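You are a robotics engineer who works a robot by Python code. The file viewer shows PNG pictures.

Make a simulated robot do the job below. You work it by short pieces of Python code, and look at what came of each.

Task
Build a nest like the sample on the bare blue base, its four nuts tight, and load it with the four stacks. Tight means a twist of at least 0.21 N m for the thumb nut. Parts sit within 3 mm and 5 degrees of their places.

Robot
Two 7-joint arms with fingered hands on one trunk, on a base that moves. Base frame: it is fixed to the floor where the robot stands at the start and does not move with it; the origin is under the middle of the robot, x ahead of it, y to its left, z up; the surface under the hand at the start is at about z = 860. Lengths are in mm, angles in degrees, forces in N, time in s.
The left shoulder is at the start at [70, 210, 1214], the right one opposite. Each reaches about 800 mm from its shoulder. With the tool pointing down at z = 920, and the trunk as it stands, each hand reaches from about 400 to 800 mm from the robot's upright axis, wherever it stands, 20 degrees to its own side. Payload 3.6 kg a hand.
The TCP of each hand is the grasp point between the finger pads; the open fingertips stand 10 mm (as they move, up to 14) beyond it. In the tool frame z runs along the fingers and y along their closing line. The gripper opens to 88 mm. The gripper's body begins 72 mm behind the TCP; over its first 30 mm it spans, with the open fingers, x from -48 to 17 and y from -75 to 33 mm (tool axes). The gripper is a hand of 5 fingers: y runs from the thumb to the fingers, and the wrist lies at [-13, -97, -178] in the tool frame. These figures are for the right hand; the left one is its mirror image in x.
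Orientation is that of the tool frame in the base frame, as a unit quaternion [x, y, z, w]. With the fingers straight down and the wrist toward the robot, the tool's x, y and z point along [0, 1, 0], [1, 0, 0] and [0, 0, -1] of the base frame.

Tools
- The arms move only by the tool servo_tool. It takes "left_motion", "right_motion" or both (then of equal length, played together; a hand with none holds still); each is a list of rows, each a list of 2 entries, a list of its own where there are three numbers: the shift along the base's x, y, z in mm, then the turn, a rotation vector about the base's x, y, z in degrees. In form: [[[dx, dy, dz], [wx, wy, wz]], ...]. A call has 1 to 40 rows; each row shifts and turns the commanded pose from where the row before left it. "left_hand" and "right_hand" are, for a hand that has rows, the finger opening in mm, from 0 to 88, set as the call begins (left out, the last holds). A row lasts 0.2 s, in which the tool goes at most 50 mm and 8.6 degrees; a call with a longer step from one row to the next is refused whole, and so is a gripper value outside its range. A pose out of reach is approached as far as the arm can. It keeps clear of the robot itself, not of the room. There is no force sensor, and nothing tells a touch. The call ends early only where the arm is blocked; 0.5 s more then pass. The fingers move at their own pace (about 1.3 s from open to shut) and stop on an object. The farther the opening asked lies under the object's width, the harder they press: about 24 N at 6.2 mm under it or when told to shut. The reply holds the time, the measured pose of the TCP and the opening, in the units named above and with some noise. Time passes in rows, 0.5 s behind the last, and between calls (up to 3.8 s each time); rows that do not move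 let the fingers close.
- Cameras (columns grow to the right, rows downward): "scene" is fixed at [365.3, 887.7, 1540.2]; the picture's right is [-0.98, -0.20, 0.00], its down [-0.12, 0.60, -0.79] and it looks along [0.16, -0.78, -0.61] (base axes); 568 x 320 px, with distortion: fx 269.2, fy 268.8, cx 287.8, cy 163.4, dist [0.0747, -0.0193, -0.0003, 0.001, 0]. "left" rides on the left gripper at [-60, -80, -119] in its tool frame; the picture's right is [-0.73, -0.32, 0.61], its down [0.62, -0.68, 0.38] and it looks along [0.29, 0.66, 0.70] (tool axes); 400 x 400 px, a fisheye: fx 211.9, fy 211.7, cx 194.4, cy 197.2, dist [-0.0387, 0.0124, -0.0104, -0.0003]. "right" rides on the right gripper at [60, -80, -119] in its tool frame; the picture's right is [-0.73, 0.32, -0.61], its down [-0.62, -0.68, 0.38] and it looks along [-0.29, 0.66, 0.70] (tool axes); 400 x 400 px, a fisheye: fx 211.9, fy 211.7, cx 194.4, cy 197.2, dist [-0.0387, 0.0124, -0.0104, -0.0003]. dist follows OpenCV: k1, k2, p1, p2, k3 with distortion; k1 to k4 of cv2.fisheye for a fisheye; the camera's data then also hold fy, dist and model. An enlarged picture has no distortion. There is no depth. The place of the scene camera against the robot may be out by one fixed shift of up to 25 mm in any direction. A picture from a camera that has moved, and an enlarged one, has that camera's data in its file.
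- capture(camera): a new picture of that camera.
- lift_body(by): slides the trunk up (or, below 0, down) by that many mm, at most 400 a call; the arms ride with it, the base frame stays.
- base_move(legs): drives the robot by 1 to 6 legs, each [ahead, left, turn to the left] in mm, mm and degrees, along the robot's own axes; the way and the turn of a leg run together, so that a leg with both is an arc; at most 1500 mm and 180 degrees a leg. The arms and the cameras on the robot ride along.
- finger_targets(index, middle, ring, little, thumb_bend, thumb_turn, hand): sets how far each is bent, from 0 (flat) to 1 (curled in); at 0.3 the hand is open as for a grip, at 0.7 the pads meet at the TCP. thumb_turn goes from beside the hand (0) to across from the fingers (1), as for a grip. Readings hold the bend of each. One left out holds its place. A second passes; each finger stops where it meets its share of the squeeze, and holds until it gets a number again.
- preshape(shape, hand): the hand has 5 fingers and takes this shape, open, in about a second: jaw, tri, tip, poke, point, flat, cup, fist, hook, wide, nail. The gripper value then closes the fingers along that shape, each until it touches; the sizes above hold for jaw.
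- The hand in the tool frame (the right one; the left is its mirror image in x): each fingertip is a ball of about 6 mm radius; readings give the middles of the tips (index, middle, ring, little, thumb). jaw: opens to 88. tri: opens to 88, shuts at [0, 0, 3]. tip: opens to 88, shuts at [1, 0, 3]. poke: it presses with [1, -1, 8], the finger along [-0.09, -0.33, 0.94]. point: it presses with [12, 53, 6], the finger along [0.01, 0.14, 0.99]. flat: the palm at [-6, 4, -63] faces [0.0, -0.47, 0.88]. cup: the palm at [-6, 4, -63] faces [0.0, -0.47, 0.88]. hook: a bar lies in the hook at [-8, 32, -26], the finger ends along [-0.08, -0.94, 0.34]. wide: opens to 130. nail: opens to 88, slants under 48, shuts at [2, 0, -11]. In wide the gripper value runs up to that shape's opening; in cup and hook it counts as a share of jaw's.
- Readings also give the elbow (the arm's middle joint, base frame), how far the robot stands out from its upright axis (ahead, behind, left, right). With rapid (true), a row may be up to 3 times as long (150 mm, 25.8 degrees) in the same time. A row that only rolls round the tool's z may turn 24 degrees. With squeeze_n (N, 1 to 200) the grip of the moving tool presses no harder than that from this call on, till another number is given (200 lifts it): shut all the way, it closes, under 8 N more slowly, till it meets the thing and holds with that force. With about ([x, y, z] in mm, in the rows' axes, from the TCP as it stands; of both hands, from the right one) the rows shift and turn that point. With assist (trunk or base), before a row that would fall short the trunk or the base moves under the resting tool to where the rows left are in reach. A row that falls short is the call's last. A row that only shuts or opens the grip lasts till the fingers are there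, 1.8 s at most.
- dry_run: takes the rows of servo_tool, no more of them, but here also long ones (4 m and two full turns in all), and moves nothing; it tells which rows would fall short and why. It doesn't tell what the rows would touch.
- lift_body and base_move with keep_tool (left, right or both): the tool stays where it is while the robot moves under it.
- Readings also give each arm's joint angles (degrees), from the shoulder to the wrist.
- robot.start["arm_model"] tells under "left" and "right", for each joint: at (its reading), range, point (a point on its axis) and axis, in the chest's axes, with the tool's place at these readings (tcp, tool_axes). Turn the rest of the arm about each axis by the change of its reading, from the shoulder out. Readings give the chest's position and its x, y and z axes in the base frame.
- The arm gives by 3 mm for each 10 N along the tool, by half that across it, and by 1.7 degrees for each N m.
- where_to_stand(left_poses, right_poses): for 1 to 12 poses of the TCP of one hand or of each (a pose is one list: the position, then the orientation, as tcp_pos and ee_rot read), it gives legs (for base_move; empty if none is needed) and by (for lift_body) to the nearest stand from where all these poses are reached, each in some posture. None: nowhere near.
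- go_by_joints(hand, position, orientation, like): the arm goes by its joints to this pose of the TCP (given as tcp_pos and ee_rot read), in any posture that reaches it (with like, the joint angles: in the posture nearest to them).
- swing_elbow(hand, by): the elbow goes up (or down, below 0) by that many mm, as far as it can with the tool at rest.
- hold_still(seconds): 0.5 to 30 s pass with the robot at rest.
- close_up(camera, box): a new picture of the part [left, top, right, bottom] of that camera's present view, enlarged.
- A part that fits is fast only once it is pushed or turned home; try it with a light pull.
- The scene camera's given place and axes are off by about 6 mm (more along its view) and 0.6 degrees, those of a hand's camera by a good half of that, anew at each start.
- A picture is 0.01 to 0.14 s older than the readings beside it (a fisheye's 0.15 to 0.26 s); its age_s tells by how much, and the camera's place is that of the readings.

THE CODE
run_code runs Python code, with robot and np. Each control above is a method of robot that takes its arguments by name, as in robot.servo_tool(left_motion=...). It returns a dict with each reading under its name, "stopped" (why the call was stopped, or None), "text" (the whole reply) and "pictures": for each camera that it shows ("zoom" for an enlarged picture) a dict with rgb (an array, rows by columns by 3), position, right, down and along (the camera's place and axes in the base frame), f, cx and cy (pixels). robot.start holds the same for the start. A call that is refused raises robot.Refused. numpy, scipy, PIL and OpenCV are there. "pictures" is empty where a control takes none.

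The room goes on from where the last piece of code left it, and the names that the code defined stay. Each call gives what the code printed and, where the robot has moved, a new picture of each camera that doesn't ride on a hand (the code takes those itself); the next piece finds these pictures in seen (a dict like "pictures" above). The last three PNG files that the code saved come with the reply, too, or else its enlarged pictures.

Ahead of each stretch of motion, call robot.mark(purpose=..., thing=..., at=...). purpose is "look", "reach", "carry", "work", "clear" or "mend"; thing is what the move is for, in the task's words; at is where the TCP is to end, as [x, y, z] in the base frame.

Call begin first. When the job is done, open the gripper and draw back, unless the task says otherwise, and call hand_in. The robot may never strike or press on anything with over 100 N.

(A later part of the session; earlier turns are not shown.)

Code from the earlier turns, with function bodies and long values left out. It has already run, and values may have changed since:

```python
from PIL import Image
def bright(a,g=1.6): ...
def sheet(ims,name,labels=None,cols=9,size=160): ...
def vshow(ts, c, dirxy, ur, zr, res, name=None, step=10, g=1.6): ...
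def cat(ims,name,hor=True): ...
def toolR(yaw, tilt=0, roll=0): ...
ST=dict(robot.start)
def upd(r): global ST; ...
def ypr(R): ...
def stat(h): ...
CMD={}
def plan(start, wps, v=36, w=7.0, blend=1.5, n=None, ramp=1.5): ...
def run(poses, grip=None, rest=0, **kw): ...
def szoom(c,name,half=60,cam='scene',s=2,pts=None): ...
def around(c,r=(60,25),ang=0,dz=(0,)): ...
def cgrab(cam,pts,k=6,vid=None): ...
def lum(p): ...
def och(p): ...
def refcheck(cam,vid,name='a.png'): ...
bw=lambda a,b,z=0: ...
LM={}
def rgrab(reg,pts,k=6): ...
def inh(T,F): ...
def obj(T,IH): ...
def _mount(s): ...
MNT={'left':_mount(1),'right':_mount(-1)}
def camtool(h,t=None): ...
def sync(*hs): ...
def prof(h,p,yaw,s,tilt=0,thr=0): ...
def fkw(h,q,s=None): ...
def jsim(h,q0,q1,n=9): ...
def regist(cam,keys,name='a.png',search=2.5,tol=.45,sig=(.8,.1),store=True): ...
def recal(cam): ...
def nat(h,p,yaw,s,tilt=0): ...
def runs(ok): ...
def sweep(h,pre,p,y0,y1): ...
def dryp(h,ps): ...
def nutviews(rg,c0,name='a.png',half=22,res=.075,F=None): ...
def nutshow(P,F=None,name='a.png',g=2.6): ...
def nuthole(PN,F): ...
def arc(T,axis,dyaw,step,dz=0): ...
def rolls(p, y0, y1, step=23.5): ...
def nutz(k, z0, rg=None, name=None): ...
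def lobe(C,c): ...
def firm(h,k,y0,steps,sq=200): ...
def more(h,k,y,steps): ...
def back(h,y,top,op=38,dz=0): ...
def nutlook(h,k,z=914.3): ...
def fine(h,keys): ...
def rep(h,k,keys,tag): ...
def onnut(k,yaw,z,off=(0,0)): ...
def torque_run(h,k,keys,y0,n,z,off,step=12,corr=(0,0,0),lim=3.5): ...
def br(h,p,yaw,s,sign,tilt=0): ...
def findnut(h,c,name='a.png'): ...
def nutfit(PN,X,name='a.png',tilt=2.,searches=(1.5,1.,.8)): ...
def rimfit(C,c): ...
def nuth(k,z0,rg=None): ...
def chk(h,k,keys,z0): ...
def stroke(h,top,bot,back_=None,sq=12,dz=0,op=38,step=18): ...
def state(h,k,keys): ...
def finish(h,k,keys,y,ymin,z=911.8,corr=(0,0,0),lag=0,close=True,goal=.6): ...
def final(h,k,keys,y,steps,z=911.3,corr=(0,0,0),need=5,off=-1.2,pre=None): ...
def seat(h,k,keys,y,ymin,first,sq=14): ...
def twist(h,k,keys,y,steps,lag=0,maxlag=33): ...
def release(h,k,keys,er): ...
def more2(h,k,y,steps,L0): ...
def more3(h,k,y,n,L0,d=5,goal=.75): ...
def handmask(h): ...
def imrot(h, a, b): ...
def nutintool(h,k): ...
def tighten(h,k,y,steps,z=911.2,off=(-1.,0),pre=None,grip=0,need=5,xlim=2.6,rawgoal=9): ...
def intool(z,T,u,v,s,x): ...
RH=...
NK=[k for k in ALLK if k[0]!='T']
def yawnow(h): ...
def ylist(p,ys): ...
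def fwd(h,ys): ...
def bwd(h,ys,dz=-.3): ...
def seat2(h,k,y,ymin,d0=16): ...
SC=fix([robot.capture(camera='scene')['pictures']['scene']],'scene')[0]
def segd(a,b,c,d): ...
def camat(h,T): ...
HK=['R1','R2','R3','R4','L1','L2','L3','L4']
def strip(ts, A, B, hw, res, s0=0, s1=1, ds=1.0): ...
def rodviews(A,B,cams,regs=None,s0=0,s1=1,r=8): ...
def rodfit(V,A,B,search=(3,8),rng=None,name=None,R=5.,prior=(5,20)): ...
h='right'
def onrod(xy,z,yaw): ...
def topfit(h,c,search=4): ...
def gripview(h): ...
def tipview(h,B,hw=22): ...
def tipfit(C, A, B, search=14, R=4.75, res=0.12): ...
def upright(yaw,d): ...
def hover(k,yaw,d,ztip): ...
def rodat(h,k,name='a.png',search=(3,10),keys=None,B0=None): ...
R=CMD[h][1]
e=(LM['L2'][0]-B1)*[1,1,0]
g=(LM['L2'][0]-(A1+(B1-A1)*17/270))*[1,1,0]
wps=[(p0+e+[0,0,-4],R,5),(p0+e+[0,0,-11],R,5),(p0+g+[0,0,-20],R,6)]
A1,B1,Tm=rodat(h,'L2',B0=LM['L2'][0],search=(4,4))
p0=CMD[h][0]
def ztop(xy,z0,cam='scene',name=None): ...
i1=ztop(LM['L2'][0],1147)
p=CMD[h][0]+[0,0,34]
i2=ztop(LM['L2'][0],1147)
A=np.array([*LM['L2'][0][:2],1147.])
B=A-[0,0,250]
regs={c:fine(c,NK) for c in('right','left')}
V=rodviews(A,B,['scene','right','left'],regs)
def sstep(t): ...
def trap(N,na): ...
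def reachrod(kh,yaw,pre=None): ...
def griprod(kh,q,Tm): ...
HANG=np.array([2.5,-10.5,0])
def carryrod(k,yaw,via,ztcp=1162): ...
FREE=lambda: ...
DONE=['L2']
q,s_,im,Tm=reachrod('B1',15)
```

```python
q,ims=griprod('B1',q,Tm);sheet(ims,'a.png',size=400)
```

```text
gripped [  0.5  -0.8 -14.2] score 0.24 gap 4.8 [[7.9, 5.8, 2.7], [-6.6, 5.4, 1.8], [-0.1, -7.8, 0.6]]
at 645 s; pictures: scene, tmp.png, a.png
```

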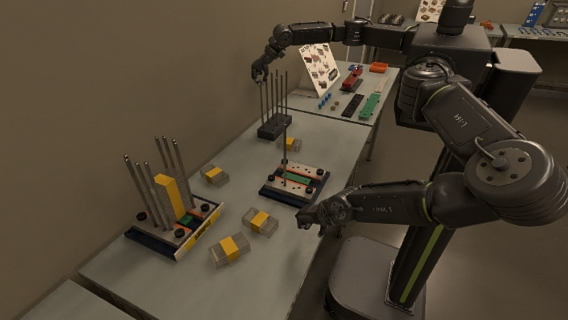

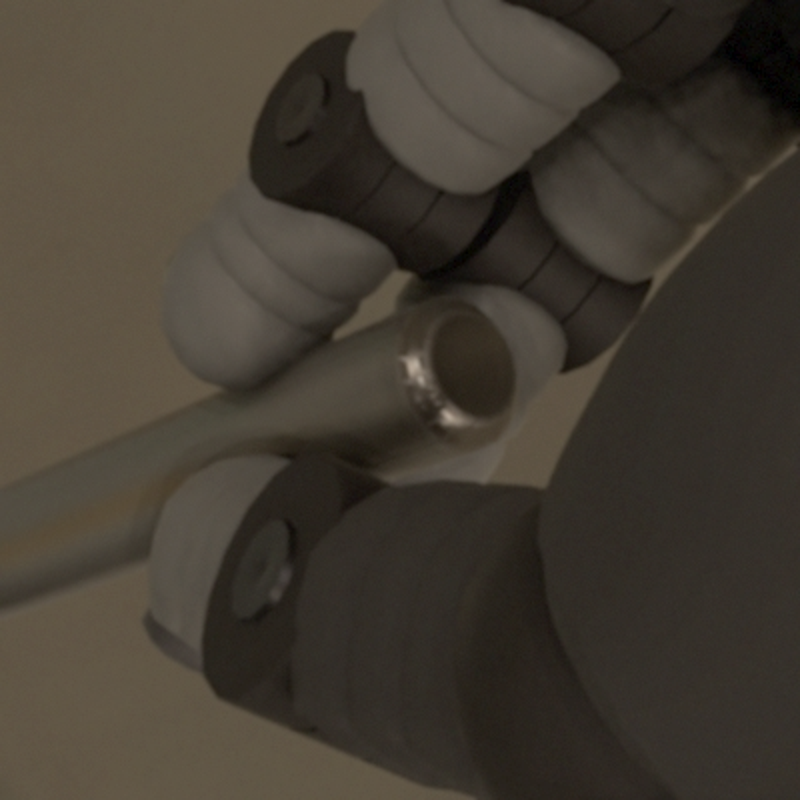

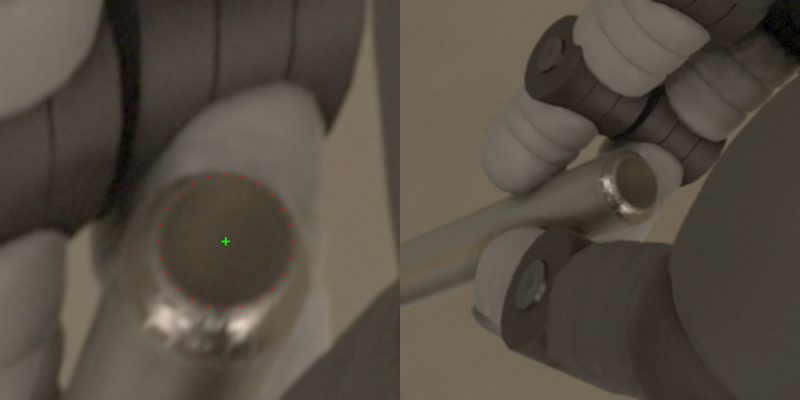

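```python
upd(robot.hold_still(seconds=.5));print(ST['right_finger_gap']);q,P,Tm,r_,s_,im=topfit(h,np.array([*RH['B1'],1134.8]));print(q)
ps=carryrod('L1',40,-50);print(ST['right_finger_gap'])
A1,B1,Tm=rodat(h,'L1',B0=LM['L1'][0],search=(4,9),keys=FREE());szoom(B1,'b.png',20,pts=[B1,LM['L1'][0]])
```

```text
4.2
[  1.2   0.3 -14.1]
right t 650.7 tcp [ 528.5  174.6 1161.5] ypr [40.1 -0.2  0.4] cmd [ 530.2  174.  1162. ] [40. -0.  0.] gap 3.6 q [96.4, -5.2, -90.1, 87.4, 71.5, -61.5, 45.4] elb [378.4, -175.2, 1337.4]
3.6
tool [ 528.1  175.3 1161.4] cmd [ 530.2  174.  1162. ] n [13, 12] left shift [-0.6 -1.  -0.2]
top [ 527.2  177.3 1175.4] tip [517.4 175.7 905.4] tip-hole [-3.2  6.5] [('scene', -0.4, -0.1, 2.5, 1.35), ('right', 2.2, 7.4, 2.8, 0.68), ('left', -4.0, 3.0, 2.4, -0.0)]
at 651 s; pictures: scene, a.png, b.png
```

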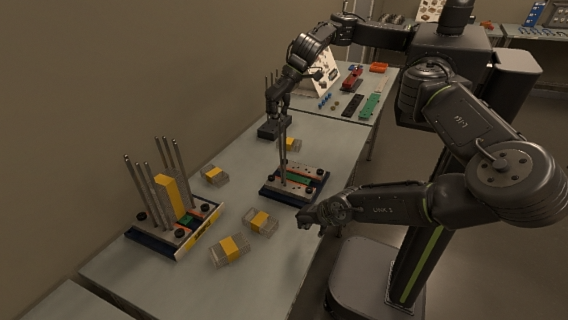

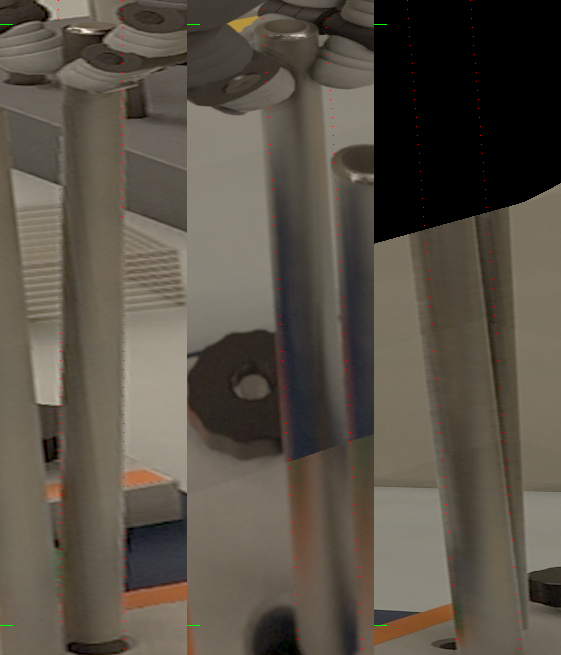

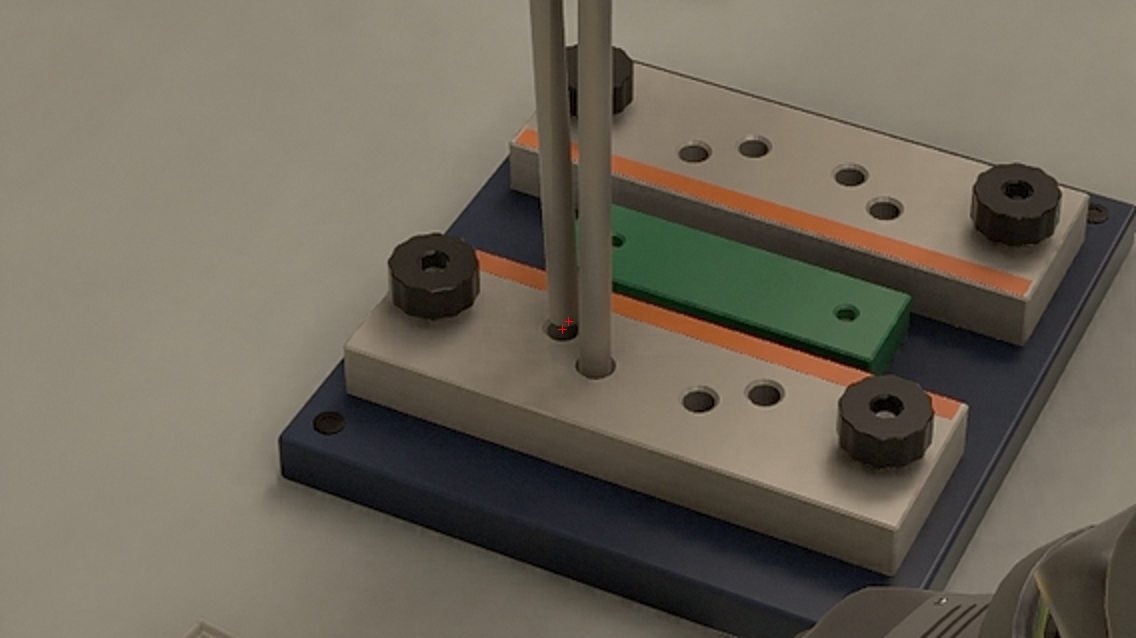

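```python
def latoff(c,k):
    o=SC['position'] if c=='scene' else camtool(c)[0]+camtool(c)[1]@MNT[c][0];H=LM[k][0];n=np.cross(H-o,[0,0,1]);n/=np.linalg.norm(n)
    return min([abs((LM[j][0]-H)@n)*np.linalg.norm((H-o)[:2])/np.linalg.norm((LM[j][0]-o)[:2]) for j in DONE if j!=k]+[99])
def rodat(h,k,name='a.png',search=(4,9),cams=None):
    keys=FREE();cams=cams or [c for c in('scene','right','left') if c=='right' or latoff(c,k)>10.5];regs={c:fine(c,keys) for c in('right','left') if c in cams}
    Tm=regs[h]['tool'];A=Tm[0]+Tm[1]@np.array([0,1.3,-13]);B=np.array([*LM[k][0][:2],A[2]-270])
    print('tool',Tm[0],'cmd',CMD[h][0],'n',[regs[c]['n'] for c in regs])
    V=rodviews(A,B,cams,regs,r=10);A1,B1,inf=rodfit(V,A,B,search,name=name,R=4.75,rng={'scene':(.14,.98),'right':(.25,.98),'left':(.55,.98)},prior=(1.5,20))
    print('top',A1,'tip',B1,'tip-hole',(B1-LM[k][0])[:2],'hang',(Tm[1].T@(B1-Tm[0]))[:2],[(c,float(a),float(b),q,e) for c,a,b,q,e in inf]);return A1,B1,Tm
def shiftrod(k,B1,dz=-3.5):
    e=(LM[k][0]-B1)*[1,1,0];p=CMD[h][0]+e+[0,0,dz];run({h:plan(CMD[h],[(p,CMD[h][1],10)],blend=4)},rest=3)
print({k:[round(latoff(c,k),1) for c in('scene','left')] for k in HK})
A1,B1,Tm=rodat(h,'L1');shiftrod('L1',B1);A1,B1,Tm=rodat(h,'L1',search=(4,4));szoom(B1,'b.png',20,pts=[B1,LM['L1'][0]]);szoom(B1,'c.png',25,'right')
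```

```text
{'R1': [np.float64(31.9), np.float64(88.0)], 'R2': [np.float64(51.6), 99], 'R3': [np.float64(82.2), 99], 'R4': [np.float64(92.2), 99], 'L1': [np.float64(10.0), np.float64(2.4)], 'L2': [99, 99], 'L3': [np.float64(30.6), np.float64(15.4)], 'L4': [np.float64(50.2), np.float64(32.6)]}
tool [ 527.8  175.1 1161.5] cmd [ 530.2  174.  1162. ] n [13]
top [ 528.8  178.4 1174.5] tip [520.1 176.4 904.5] tip-hole [-0.4  7.2] hang [ 4.4 -3.8] [('right', 2.6, 7.2, 2.7, -0.03)]
tool [ 526.7  165.9 1159.2] cmd [ 530.7  166.8 1158.5] n [13]
top [ 527.6  167.4 1172.2] tip [520.6 168.6 902.2] tip-hole [ 0.  -0.6] hang [ 4.2 -4.4] [('right', 0.8, -0.6, 1.9, -0.01)]
at 652 s; pictures: scene, a.png, b.png, c.png
```

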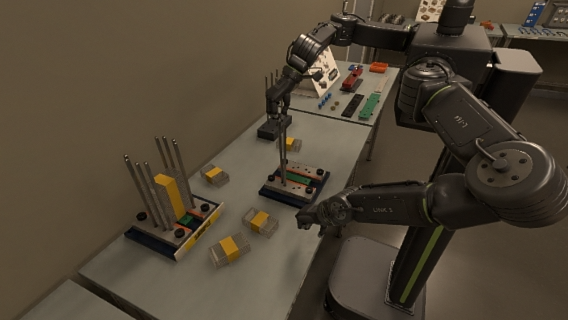

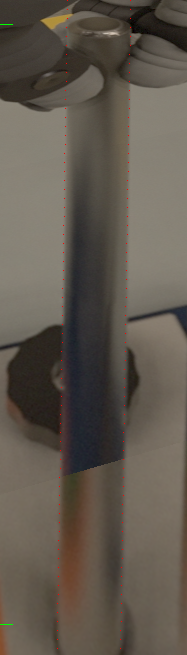

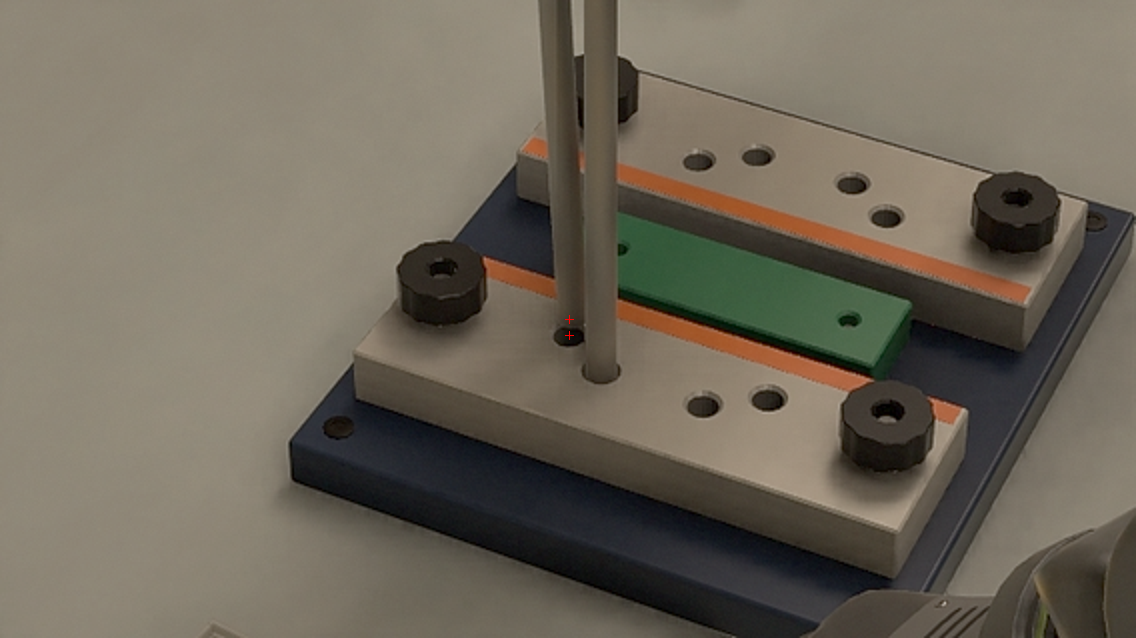

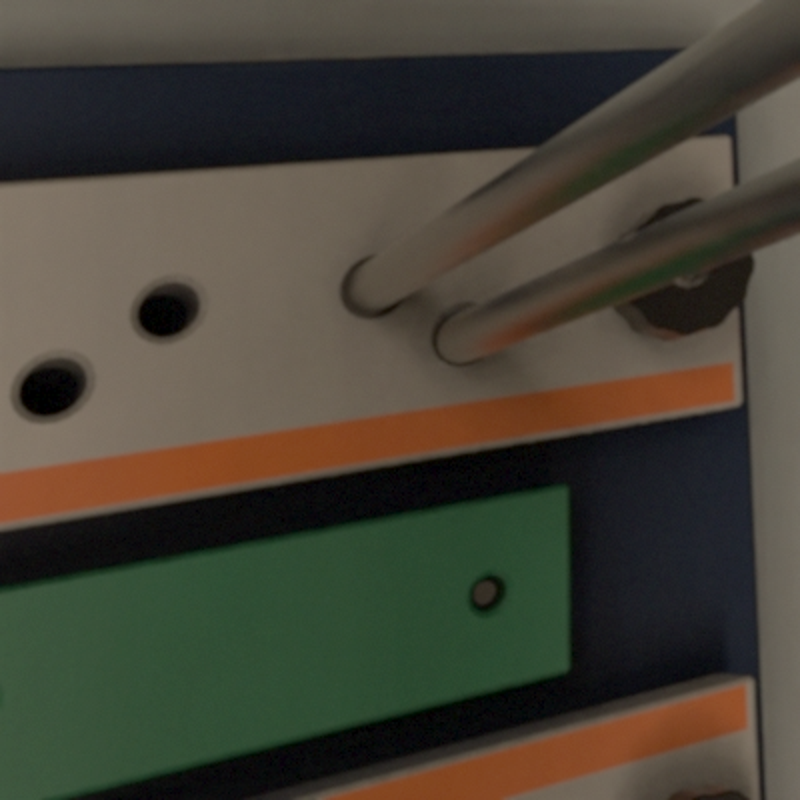

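```python
A1,B1,Tm=rodat(h,'L1',search=(4,4),cams=['scene','right'])
```

```text
tool [ 528.6  167.6 1158. ] cmd [ 530.7  166.8 1158.5] n [12]
top [ 529.8  169.2 1171. ] tip [519.5 168.5 901. ] tip-hole [-1.1 -0.6] hang [ 4.9 -5.4] [('scene', 0.4, -1.2, 2.2, -0.0), ('right', 0.8, -0.6, 1.9, -0.01)]
at 652 s; pictures: a.png
```

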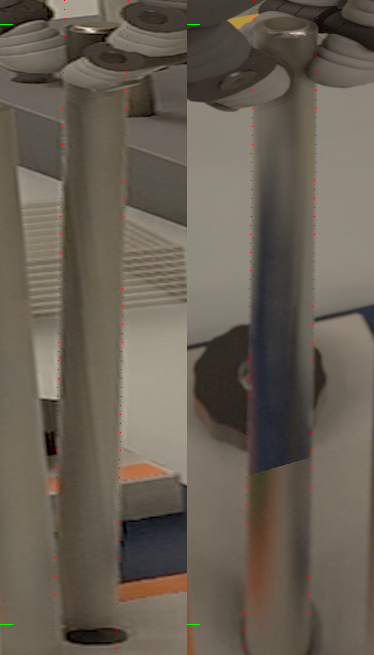

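```python
def insertrod(k,A1,B1):
    p0,R=CMD[h];e=(LM[k][0]-B1)*[1,1,0];g=(LM[k][0]-(A1+(B1-A1)*17/270))*[1,1,0];zf=1132.5-p0[2]
    wps=[(p0+e+[0,0,-3],R,5),(p0+e+[0,0,-11],R,5),(p0+g+[0,0,-19],R,6),(p0+g+[0,0,zf],R,5)]
    run({h:plan(CMD[h],wps,blend=1)},rest=1);stat(h)
    q,P,Tm,r_,s_,im=topfit(h,np.array([*LM[k][0][:2],1147.]));print('top in tool',q,'score %.2f'%s_,'top-hole',(P-LM[k][0])[:2])
    c=np.array([*LM[k][0][:2],897.]);C=cgrab('scene',around(c,(10,10),0,(0,12)));i0=vshow(C,c,np.cross(c-SC['position'],[0,0,1]),(-14,14),(885,915),.08,None,step=50,g=1.8)
    cat([ztop(LM[k][0],1147),i0,im],'a.png');return q,s_,P
q,s_,P=insertrod('L1',A1,B1)
```

```text
right t 653.7 tcp [ 521.3  168.8 1132.1] ypr [40.1 -0.2  0.4] cmd [ 522.   166.8 1132.5] [40. -0.  0.] gap 3.6 q [93.8, -3.6, -93.2, 90.7, 67.3, -59.4, 48.5] elb [376.1, -187.1, 1327.4]
top in tool [  5.5  -1.5 -15.1] score 0.12 top-hole [-2.9  1.3]
at 654 s; pictures: scene, a.png
```

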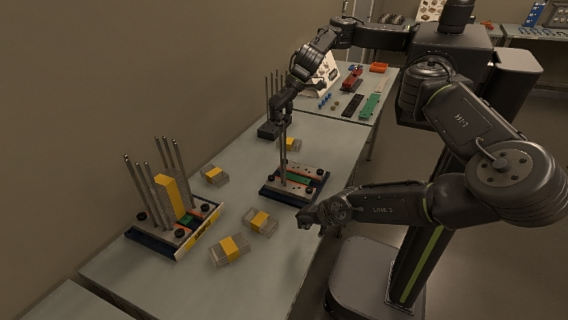

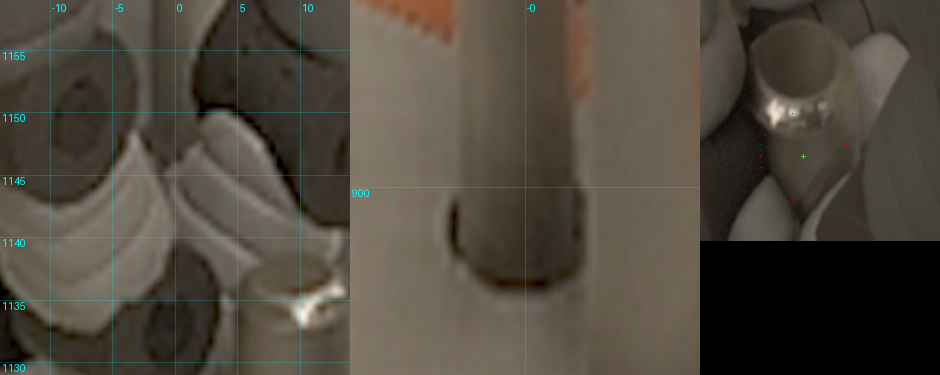

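```python
c=np.array([*LM['L1'][0][:2],1150.]);szoom(c,'a.png',20,pts=[c,c+[0,0,5],c+[0,0,10]]);szoom(c-[0,0,15],'b.png',30,'right',pts=[c,c+[0,0,5]]);szoom(LM['L1'][0],'c.png',20,'right')
A1,B1,Tm=rodat(h,'L1',name=None,search=(4,4),cams=['scene','right']);print(ST['right_fingertips'])
```

```text
tool [ 520.7  167.8 1133.2] cmd [ 522.   166.8 1132.5] n [12]
top [ 525.1  171.4 1146.1] tip [521.  169.1 876.1] tip-hole [ 0.5 -0.1] hang [-1.2  1.8] [('scene', 4.0, 0.4, 2.1, -0.03), ('right', 2.8, -0.1, 1.9, -0.02)]
[[6.5, 1.9, 1.8], [-7.6, 1.3, 1.1], [-21.1, -3.5, -54.8], [-30.8, -3.5, -60.2], [1.1, -2.0, -0.6]]
at 654 s; pictures: a.png, b.png, c.png
```

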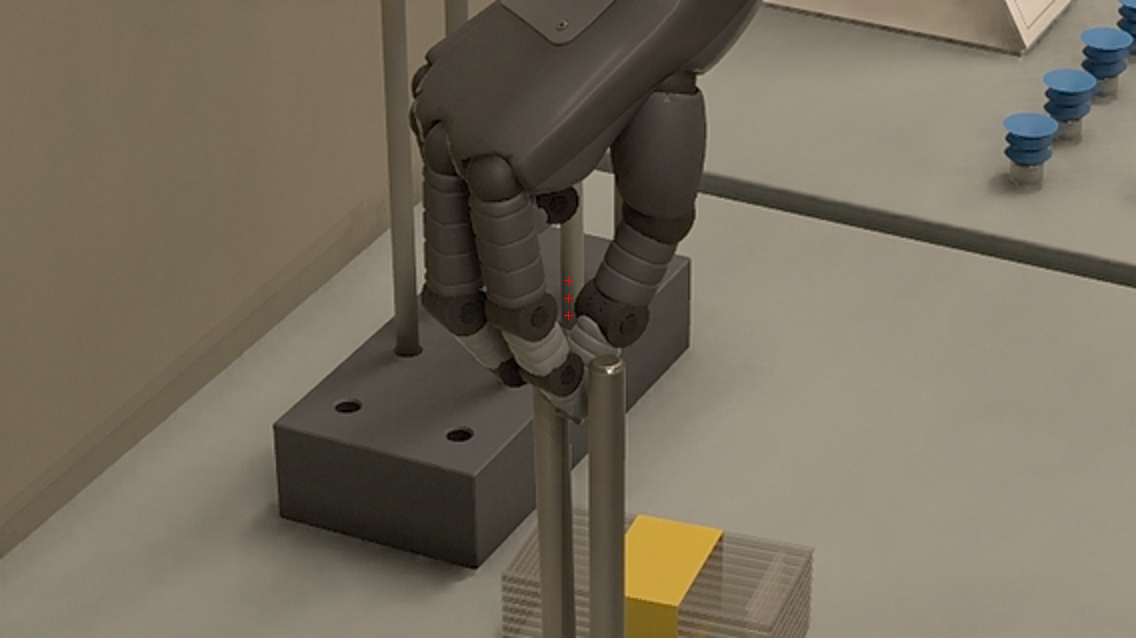

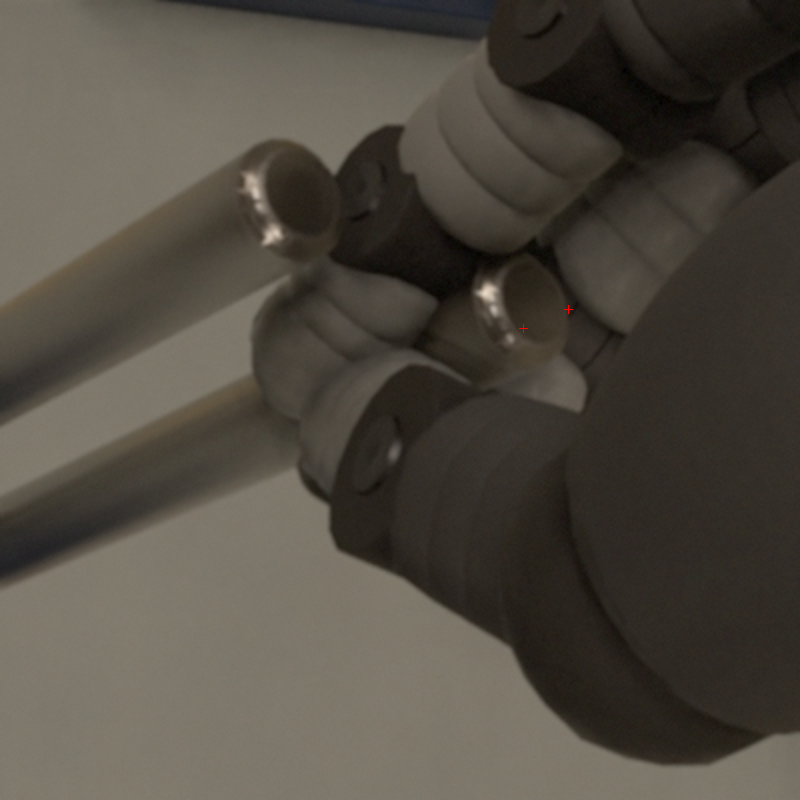

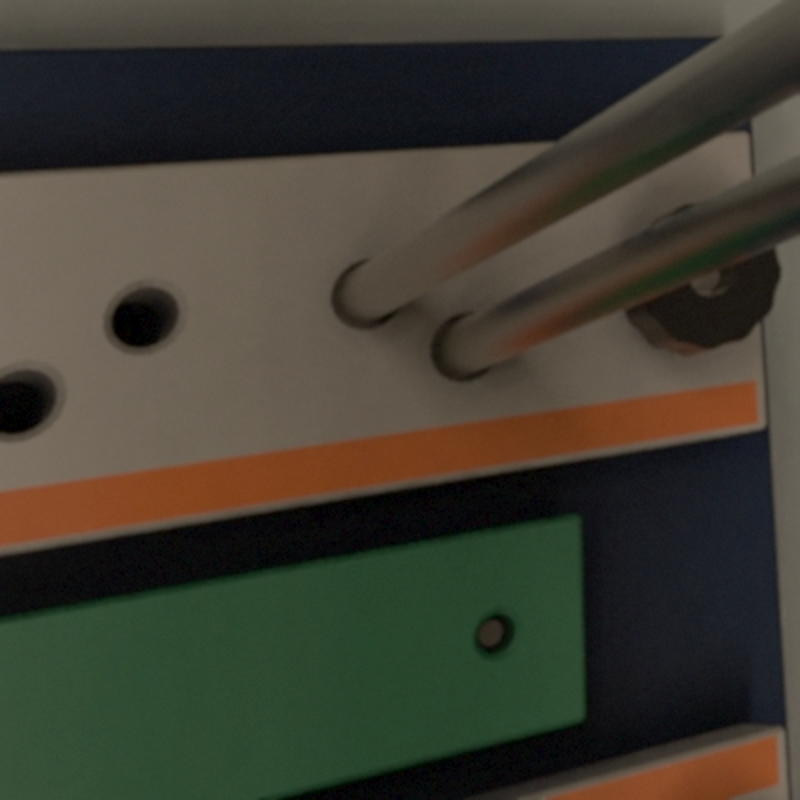

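```python
robot.mark(purpose='clear',thing='rod',at=[522,167,1168])
p0,R=CMD[h];p1=p0+R@np.array([0,-1.5,0]);run({h:[(p1,R)]*3},{h:24},rest=1);stat(h);print(ST['right_fingertips'])
q,P,Tm,r_,s_,im=topfit(h,np.array([*LM['L1'][0][:2],1147.]),7);print('top in tool',q,'score %.2f'%s_,'top-hole',(P-LM['L1'][0])[:2])
szoom(c,'a.png',20,pts=[c-[0,0,3]]);szoom(c-[0,0,15],'b.png',30,'right',pts=[c-[0,0,3]])
A1,B1,Tm=rodat(h,'L1',name=None,search=(6,4),cams=['scene','right'])
```

```text
right t 654.9 tcp [ 520.1  167.9 1132.2] ypr [40.1 -0.2  0.4] cmd [ 520.9  165.9 1132.5] [40. -0.  0.] gap 23.7 q [93.7, -3.4, -93.2, 91.1, 67.1, -59.5, 48.7] elb [376.1, -190.4, 1328.1]
[[6.6, 18.5, 4.6], [-7.6, 19.0, 3.2], [-21.1, -6.7, -46.9], [-29.8, -7.0, -51.6], [0.0, -18.1, 3.3]]
top in tool [  1.8   4.9 -15.5] score 0.21 top-hole [3.9 3.3]
tool [ 519.6  166.6 1131.9] cmd [ 520.9  165.9 1132.5] n [11]
top [ 520.3  170.8 1144.9] tip [520.8 169.1 874.9] tip-hole [ 0.2 -0.1] hang [-0.4  3.7] [('scene', 0.4, 0.2, 2.1, 0.0), ('right', 3.6, -0.1, 2.0, -0.04)]
at 655 s; pictures: scene, a.png, b.png
```

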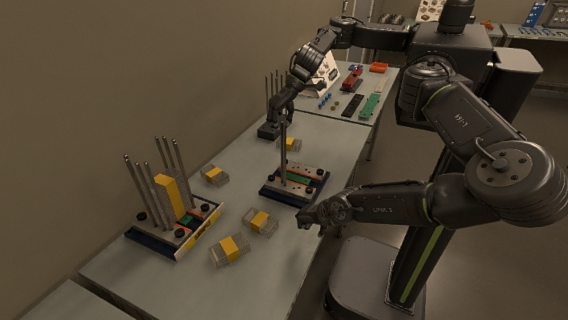

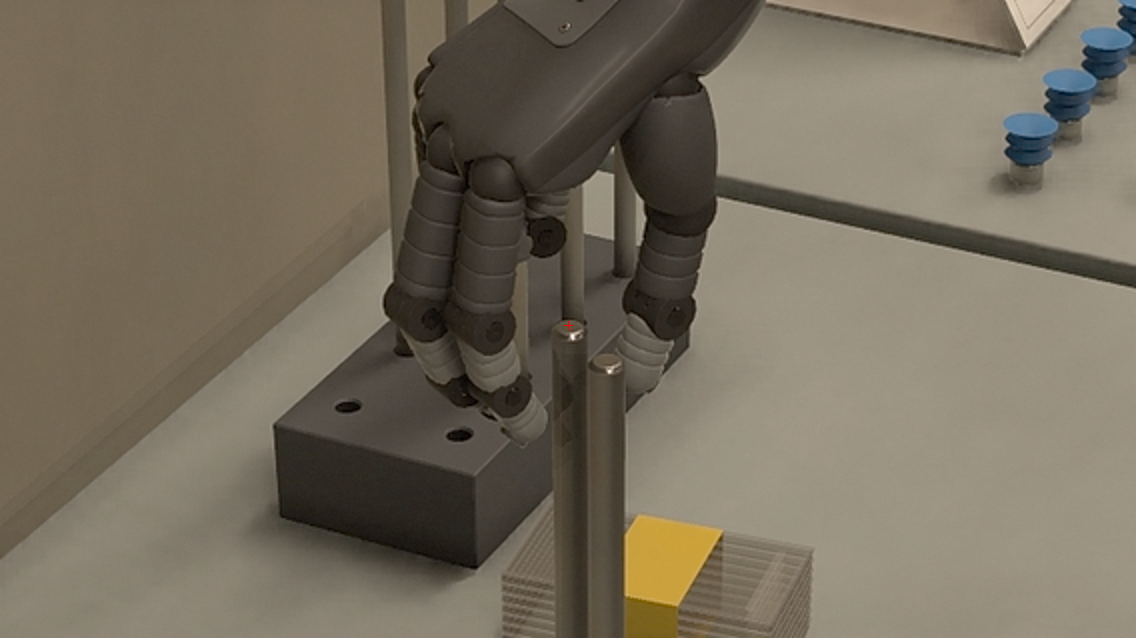

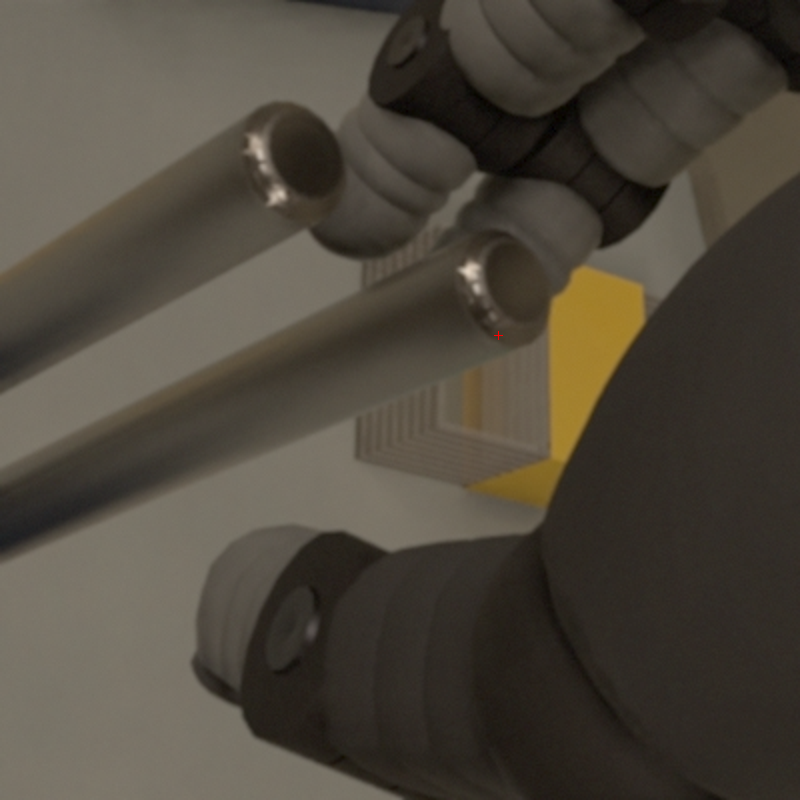

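```python
DONE.append('L1')
def griprod(kh,q,Tm,op=1.5,sq=7):
    h='right';c=.85*(q-[-.5,1,0])*[1,1,0];p=CMD[h][0]+CMD[h][1]@c;p[2]=1121-.5*(Tm[0][2]-CMD[h][0][2])
    run({h:plan(CMD[h],[(p,CMD[h][1],15)])},rest=0);run({h:[CMD[h]]},{h:op},rest=2,squeeze_n=sq)
    q,P,Tm,r_,s_,im=topfit(h,np.array([*RH[kh],1134.8]));print('gripped',q,'score %.2f'%s_,'gap',ST['right_finger_gap'],[ST['right_fingertips'][i] for i in(0,1,4)])
    z=gripview(h);return q,[im,Image.fromarray(bright(z['rgb'],1.8))]
p0,R=CMD[h];pre=[(p0+R@np.array([0,2,0])+[0,0,38],R,18)]
q,s_,im,Tm=reachrod('F2',20,pre);assert s_>.17 and np.abs(q[:2]).max()<5
q,ims=griprod('F2',q,Tm);sheet([im]+ims+[ztop(LM['L1'][0],1147)],'a.png',size=350)
```

```text
hover [-2.4  1.3 14.7] score 0.21 [-2.   1.3 -0.5] [20.3 -0.2  0.5]
gripped [ -0.4   1.8 -14.6] score 0.20 gap 0.1 [[8.8, 4.2, 4.1], [-8.0, 7.1, 3.9], [-1.6, -7.4, 2.9]]
at 662 s; pictures: scene, tmp.png, a.png
```

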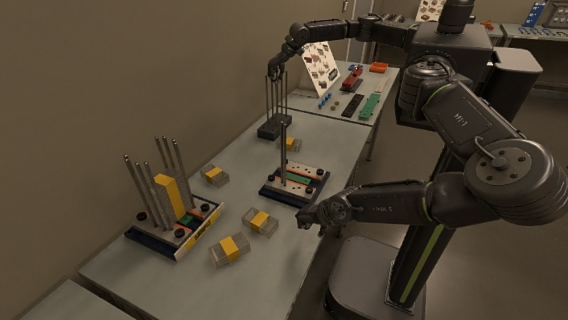

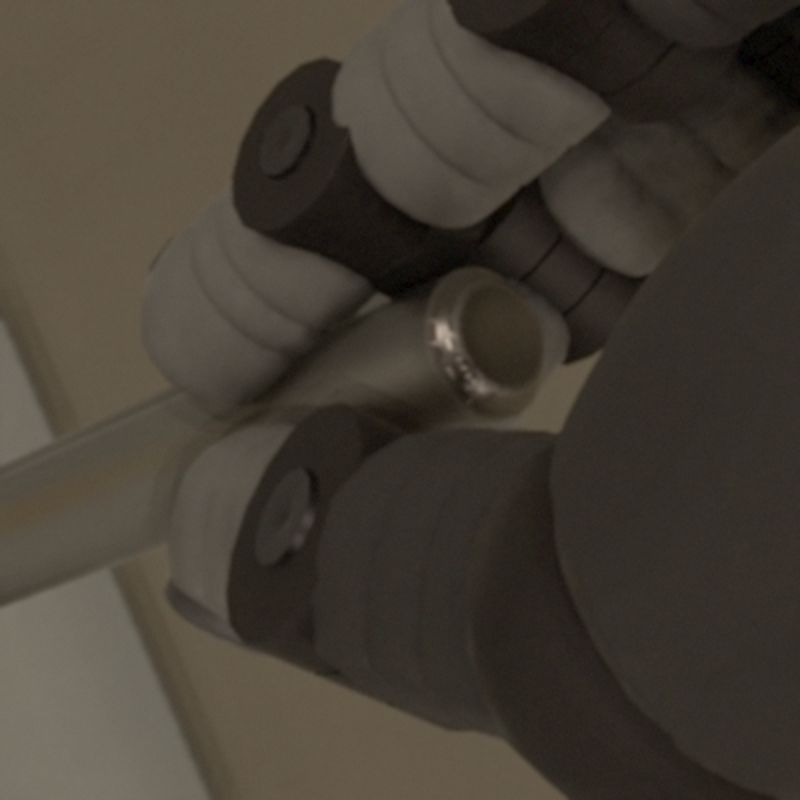

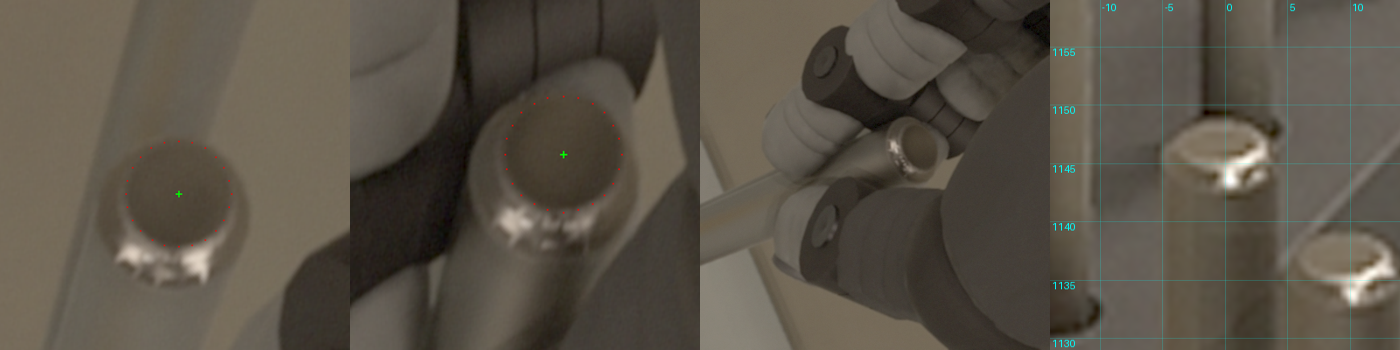

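```python
robot.mark(purpose='carry',thing='rod',at=[455.6,185.7,1133])
a=gripview(h);p=CMD[h][0]+[0,0,20];run({h:plan(CMD[h],[(p,CMD[h][1],10)])},rest=4,squeeze_n=5);b=gripview(h);print(ST['right_finger_gap'],[ST['right_fingertips'][i] for i in(0,1,4)])
ia,ib=[Image.fromarray(bright(x['rgb'],1.8)) for x in(a,b)];df=Image.fromarray(np.clip(128+3*(a['rgb'].astype(int)-b['rgb']),0,255).astype(np.uint8));cat([ia,ib,df],'a.png')
q,P,Tm,r_,s_,im=topfit(h,np.array([*RH['F2'],1154.8]));print(q,s_);ztop(RH['F2'],1155,name='b.png')
```

```text
0.4 [[8.8, 4.2, 4.1], [-8.1, 5.8, 2.2], [1.0, -6.7, 1.7]]
[ -0.2   1.8 -14. ] 0.18412144893068116
at 663 s; pictures: scene, tmp.png, a.png, b.png
```

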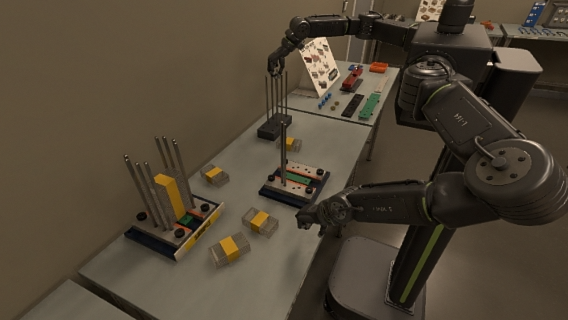

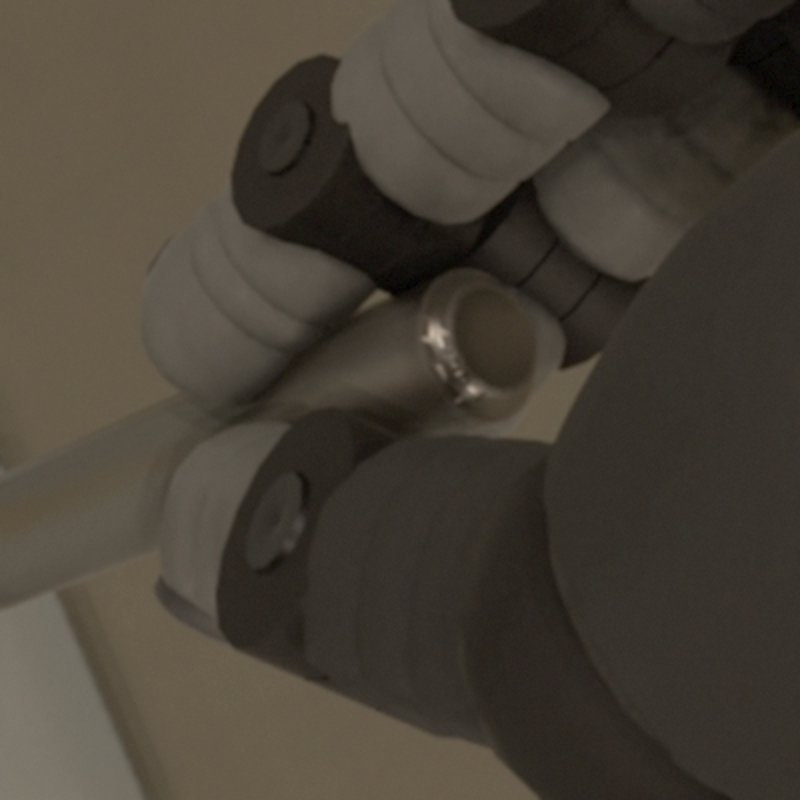

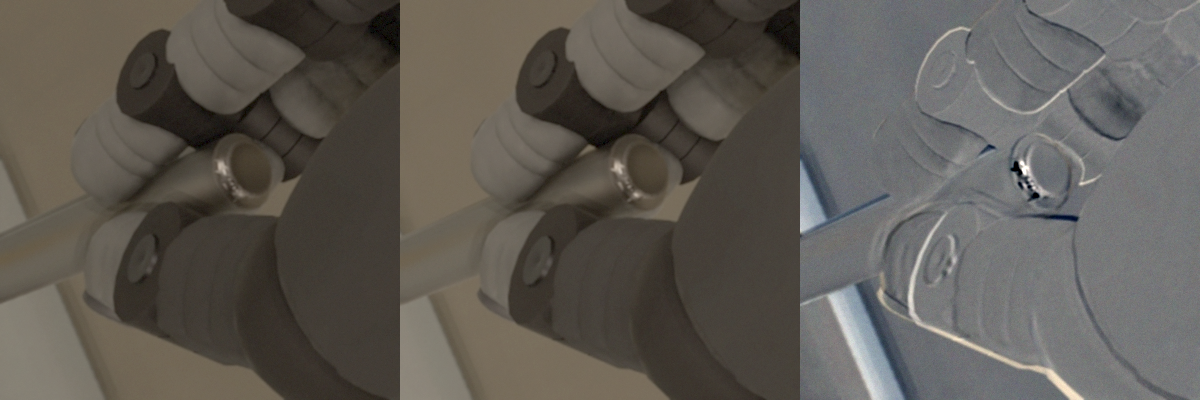

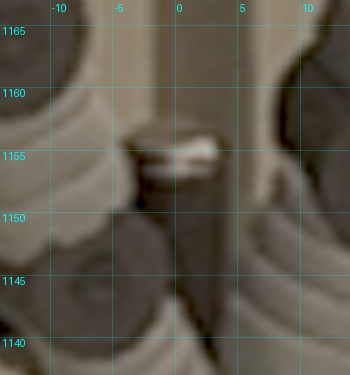

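```python
HANG=np.array([4.5,-7.,0])
def carryrod(k,yaw,via,ztcp=1162,**kw):
    h='right';p0,R0=CMD[h];R=toolR(yaw);pe=np.array([*LM[k][0][:2],ztcp])-R@HANG;y0=ypr(R0)[0]
    P=[p0[:2],pe[:2]+55*np.array([np.cos(np.radians(via)),np.sin(np.radians(via))]),pe[:2]]
    t=np.linspace(0,1,200)[:,None];c1=P[0]+.5*(P[1]-P[0]);cv=(1-t)**3*P[0]+3*(1-t)**2*t*c1+3*(1-t)*t**2*(pe[:2]+2*(P[1]-pe[:2]))+t**3*P[2];L=np.r_[0,np.cumsum(np.linalg.norm(np.diff(cv,axis=0),axis=1))]
    N=int(np.ceil(max(L[-1]/36,abs(yaw-y0)/6.5)))+4;f=np.r_[np.zeros(5),trap(N,4)];n=len(f);ps=[]
    for i in range(n):
        z=p0[2]+(1184-p0[2])*sstep((i+1)/7)+(ztcp-1184)*sstep((i+1-(n-4))/4);ps.append((np.array([np.interp(f[i]*L[-1],L,cv[:,0]),np.interp(f[i]*L[-1],L,cv[:,1]),z]),toolR(y0+(yaw-y0)*f[i])))
    t=dryp(h,ps+[(pe-[0,0,32],R)]);assert 'every' in t,t
    robot.mark(purpose='carry',thing='rod',at=[float(LM[k][0][0]),float(LM[k][0][1]),1133])
    run({h:ps},rest=5,**kw);stat(h);return ps
ps=carryrod('L4',45,-76,squeeze_n=4.5);print(ST['right_finger_gap'],[ST['right_fingertips'][i] for i in(0,1,4)])
A1,B1,Tm=rodat(h,'L4');gripview(h);szoom(B1,'b.png',20,pts=[B1,LM['L4'][0]])
```

```text
right t 668.9 tcp [ 464.1  188.7 1160.5] ypr [45.  -0.1  0.2] cmd [ 463.8  187.4 1162. ] [45. -0.  0.] gap 0.0 q [97.9, -4.6, -90.4, 99.9, 68.9, -62.8, 53.3] elb [375.2, -186.4, 1350.1]
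0.0 [[7.0, 5.1, 3.8], [-8.1, 5.8, 2.2], [-0.3, -8.3, 2.3]]
tool [ 462.4  187.6 1161.5] cmd [ 463.8  187.4 1162. ] n [11, 11]
top [ 464.6  188.5 1174.5] tip [458.  185.5 904.5] tip-hole [ 2.4 -0.2] hang [-0.2 -4.6] [('scene', 1.0, 0.5, 3.2, -1.81), ('right', -0.2, -1.3, 2.2, -0.82), ('left', 1.4, 2.3, 2.6, 0.69)]
at 669 s; pictures: scene, a.png, tmp.png, b.png
```

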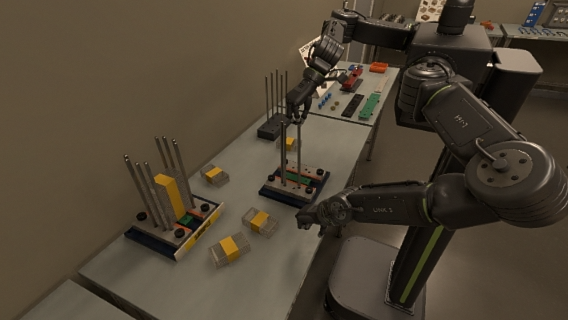

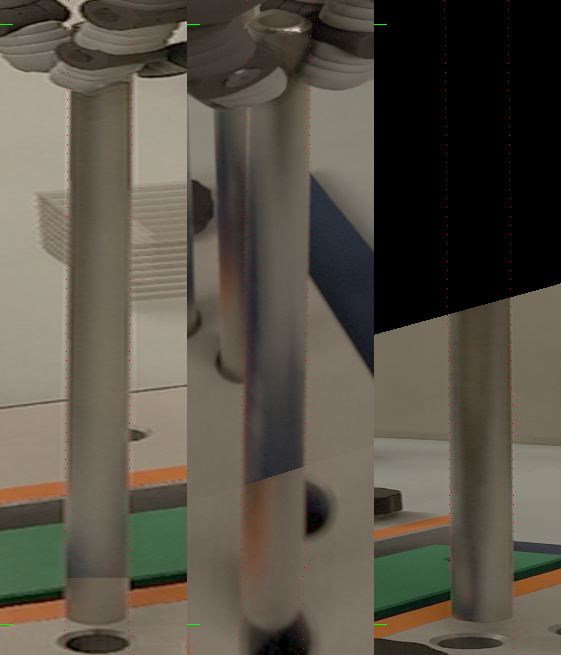

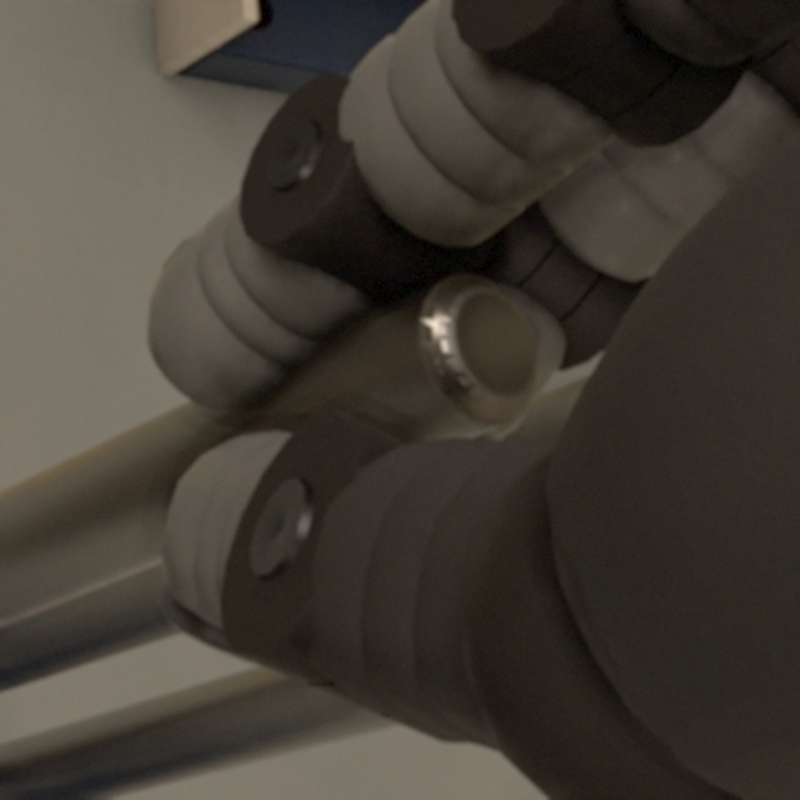

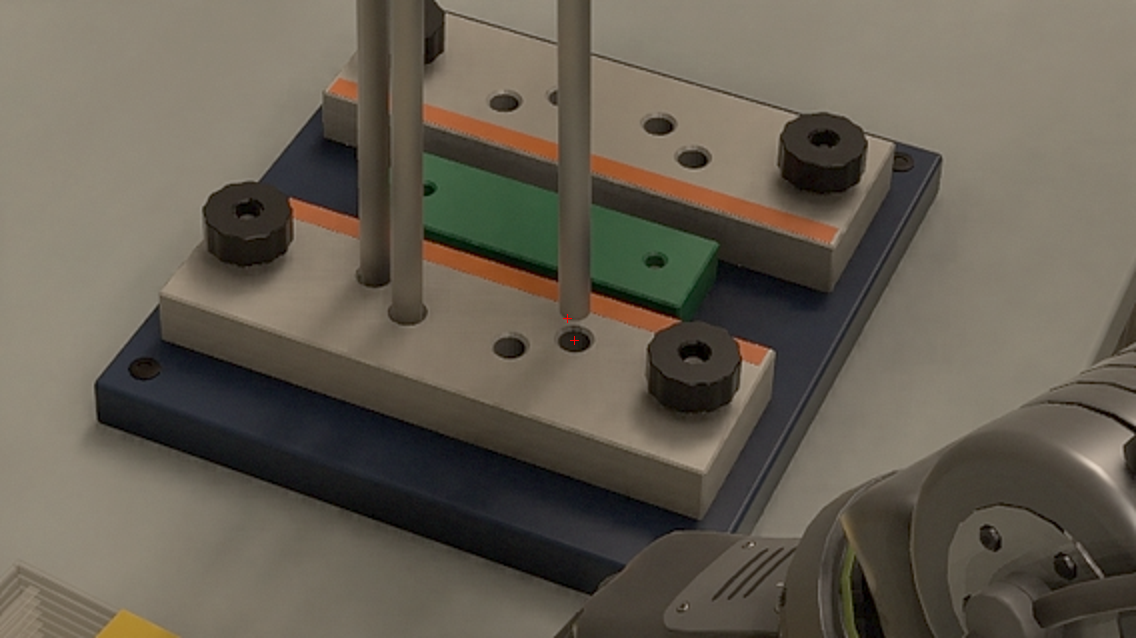

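```python
shiftrod('L4',B1+[-.4,-.3,0],-5);A1,B1,Tm=rodat(h,'L4',search=(4,5));print(ST['right_finger_gap'])
```

```text
tool [ 460.7  188.1 1156.7] cmd [ 461.8  187.9 1157. ] n [11, 11]
top [ 462.1  189.  1169.7] tip [455.2 184.1 899.7] tip-hole [-0.4 -1.5] hang [-1.1 -6.1] [('scene', 0.2, -0.7, 2.5, -0.08), ('right', -0.2, -1.5, 2.0, -0.02), ('left', 0.8, -1.4, 2.7, -0.06)]
0.0
at 670 s; pictures: scene, a.png
```

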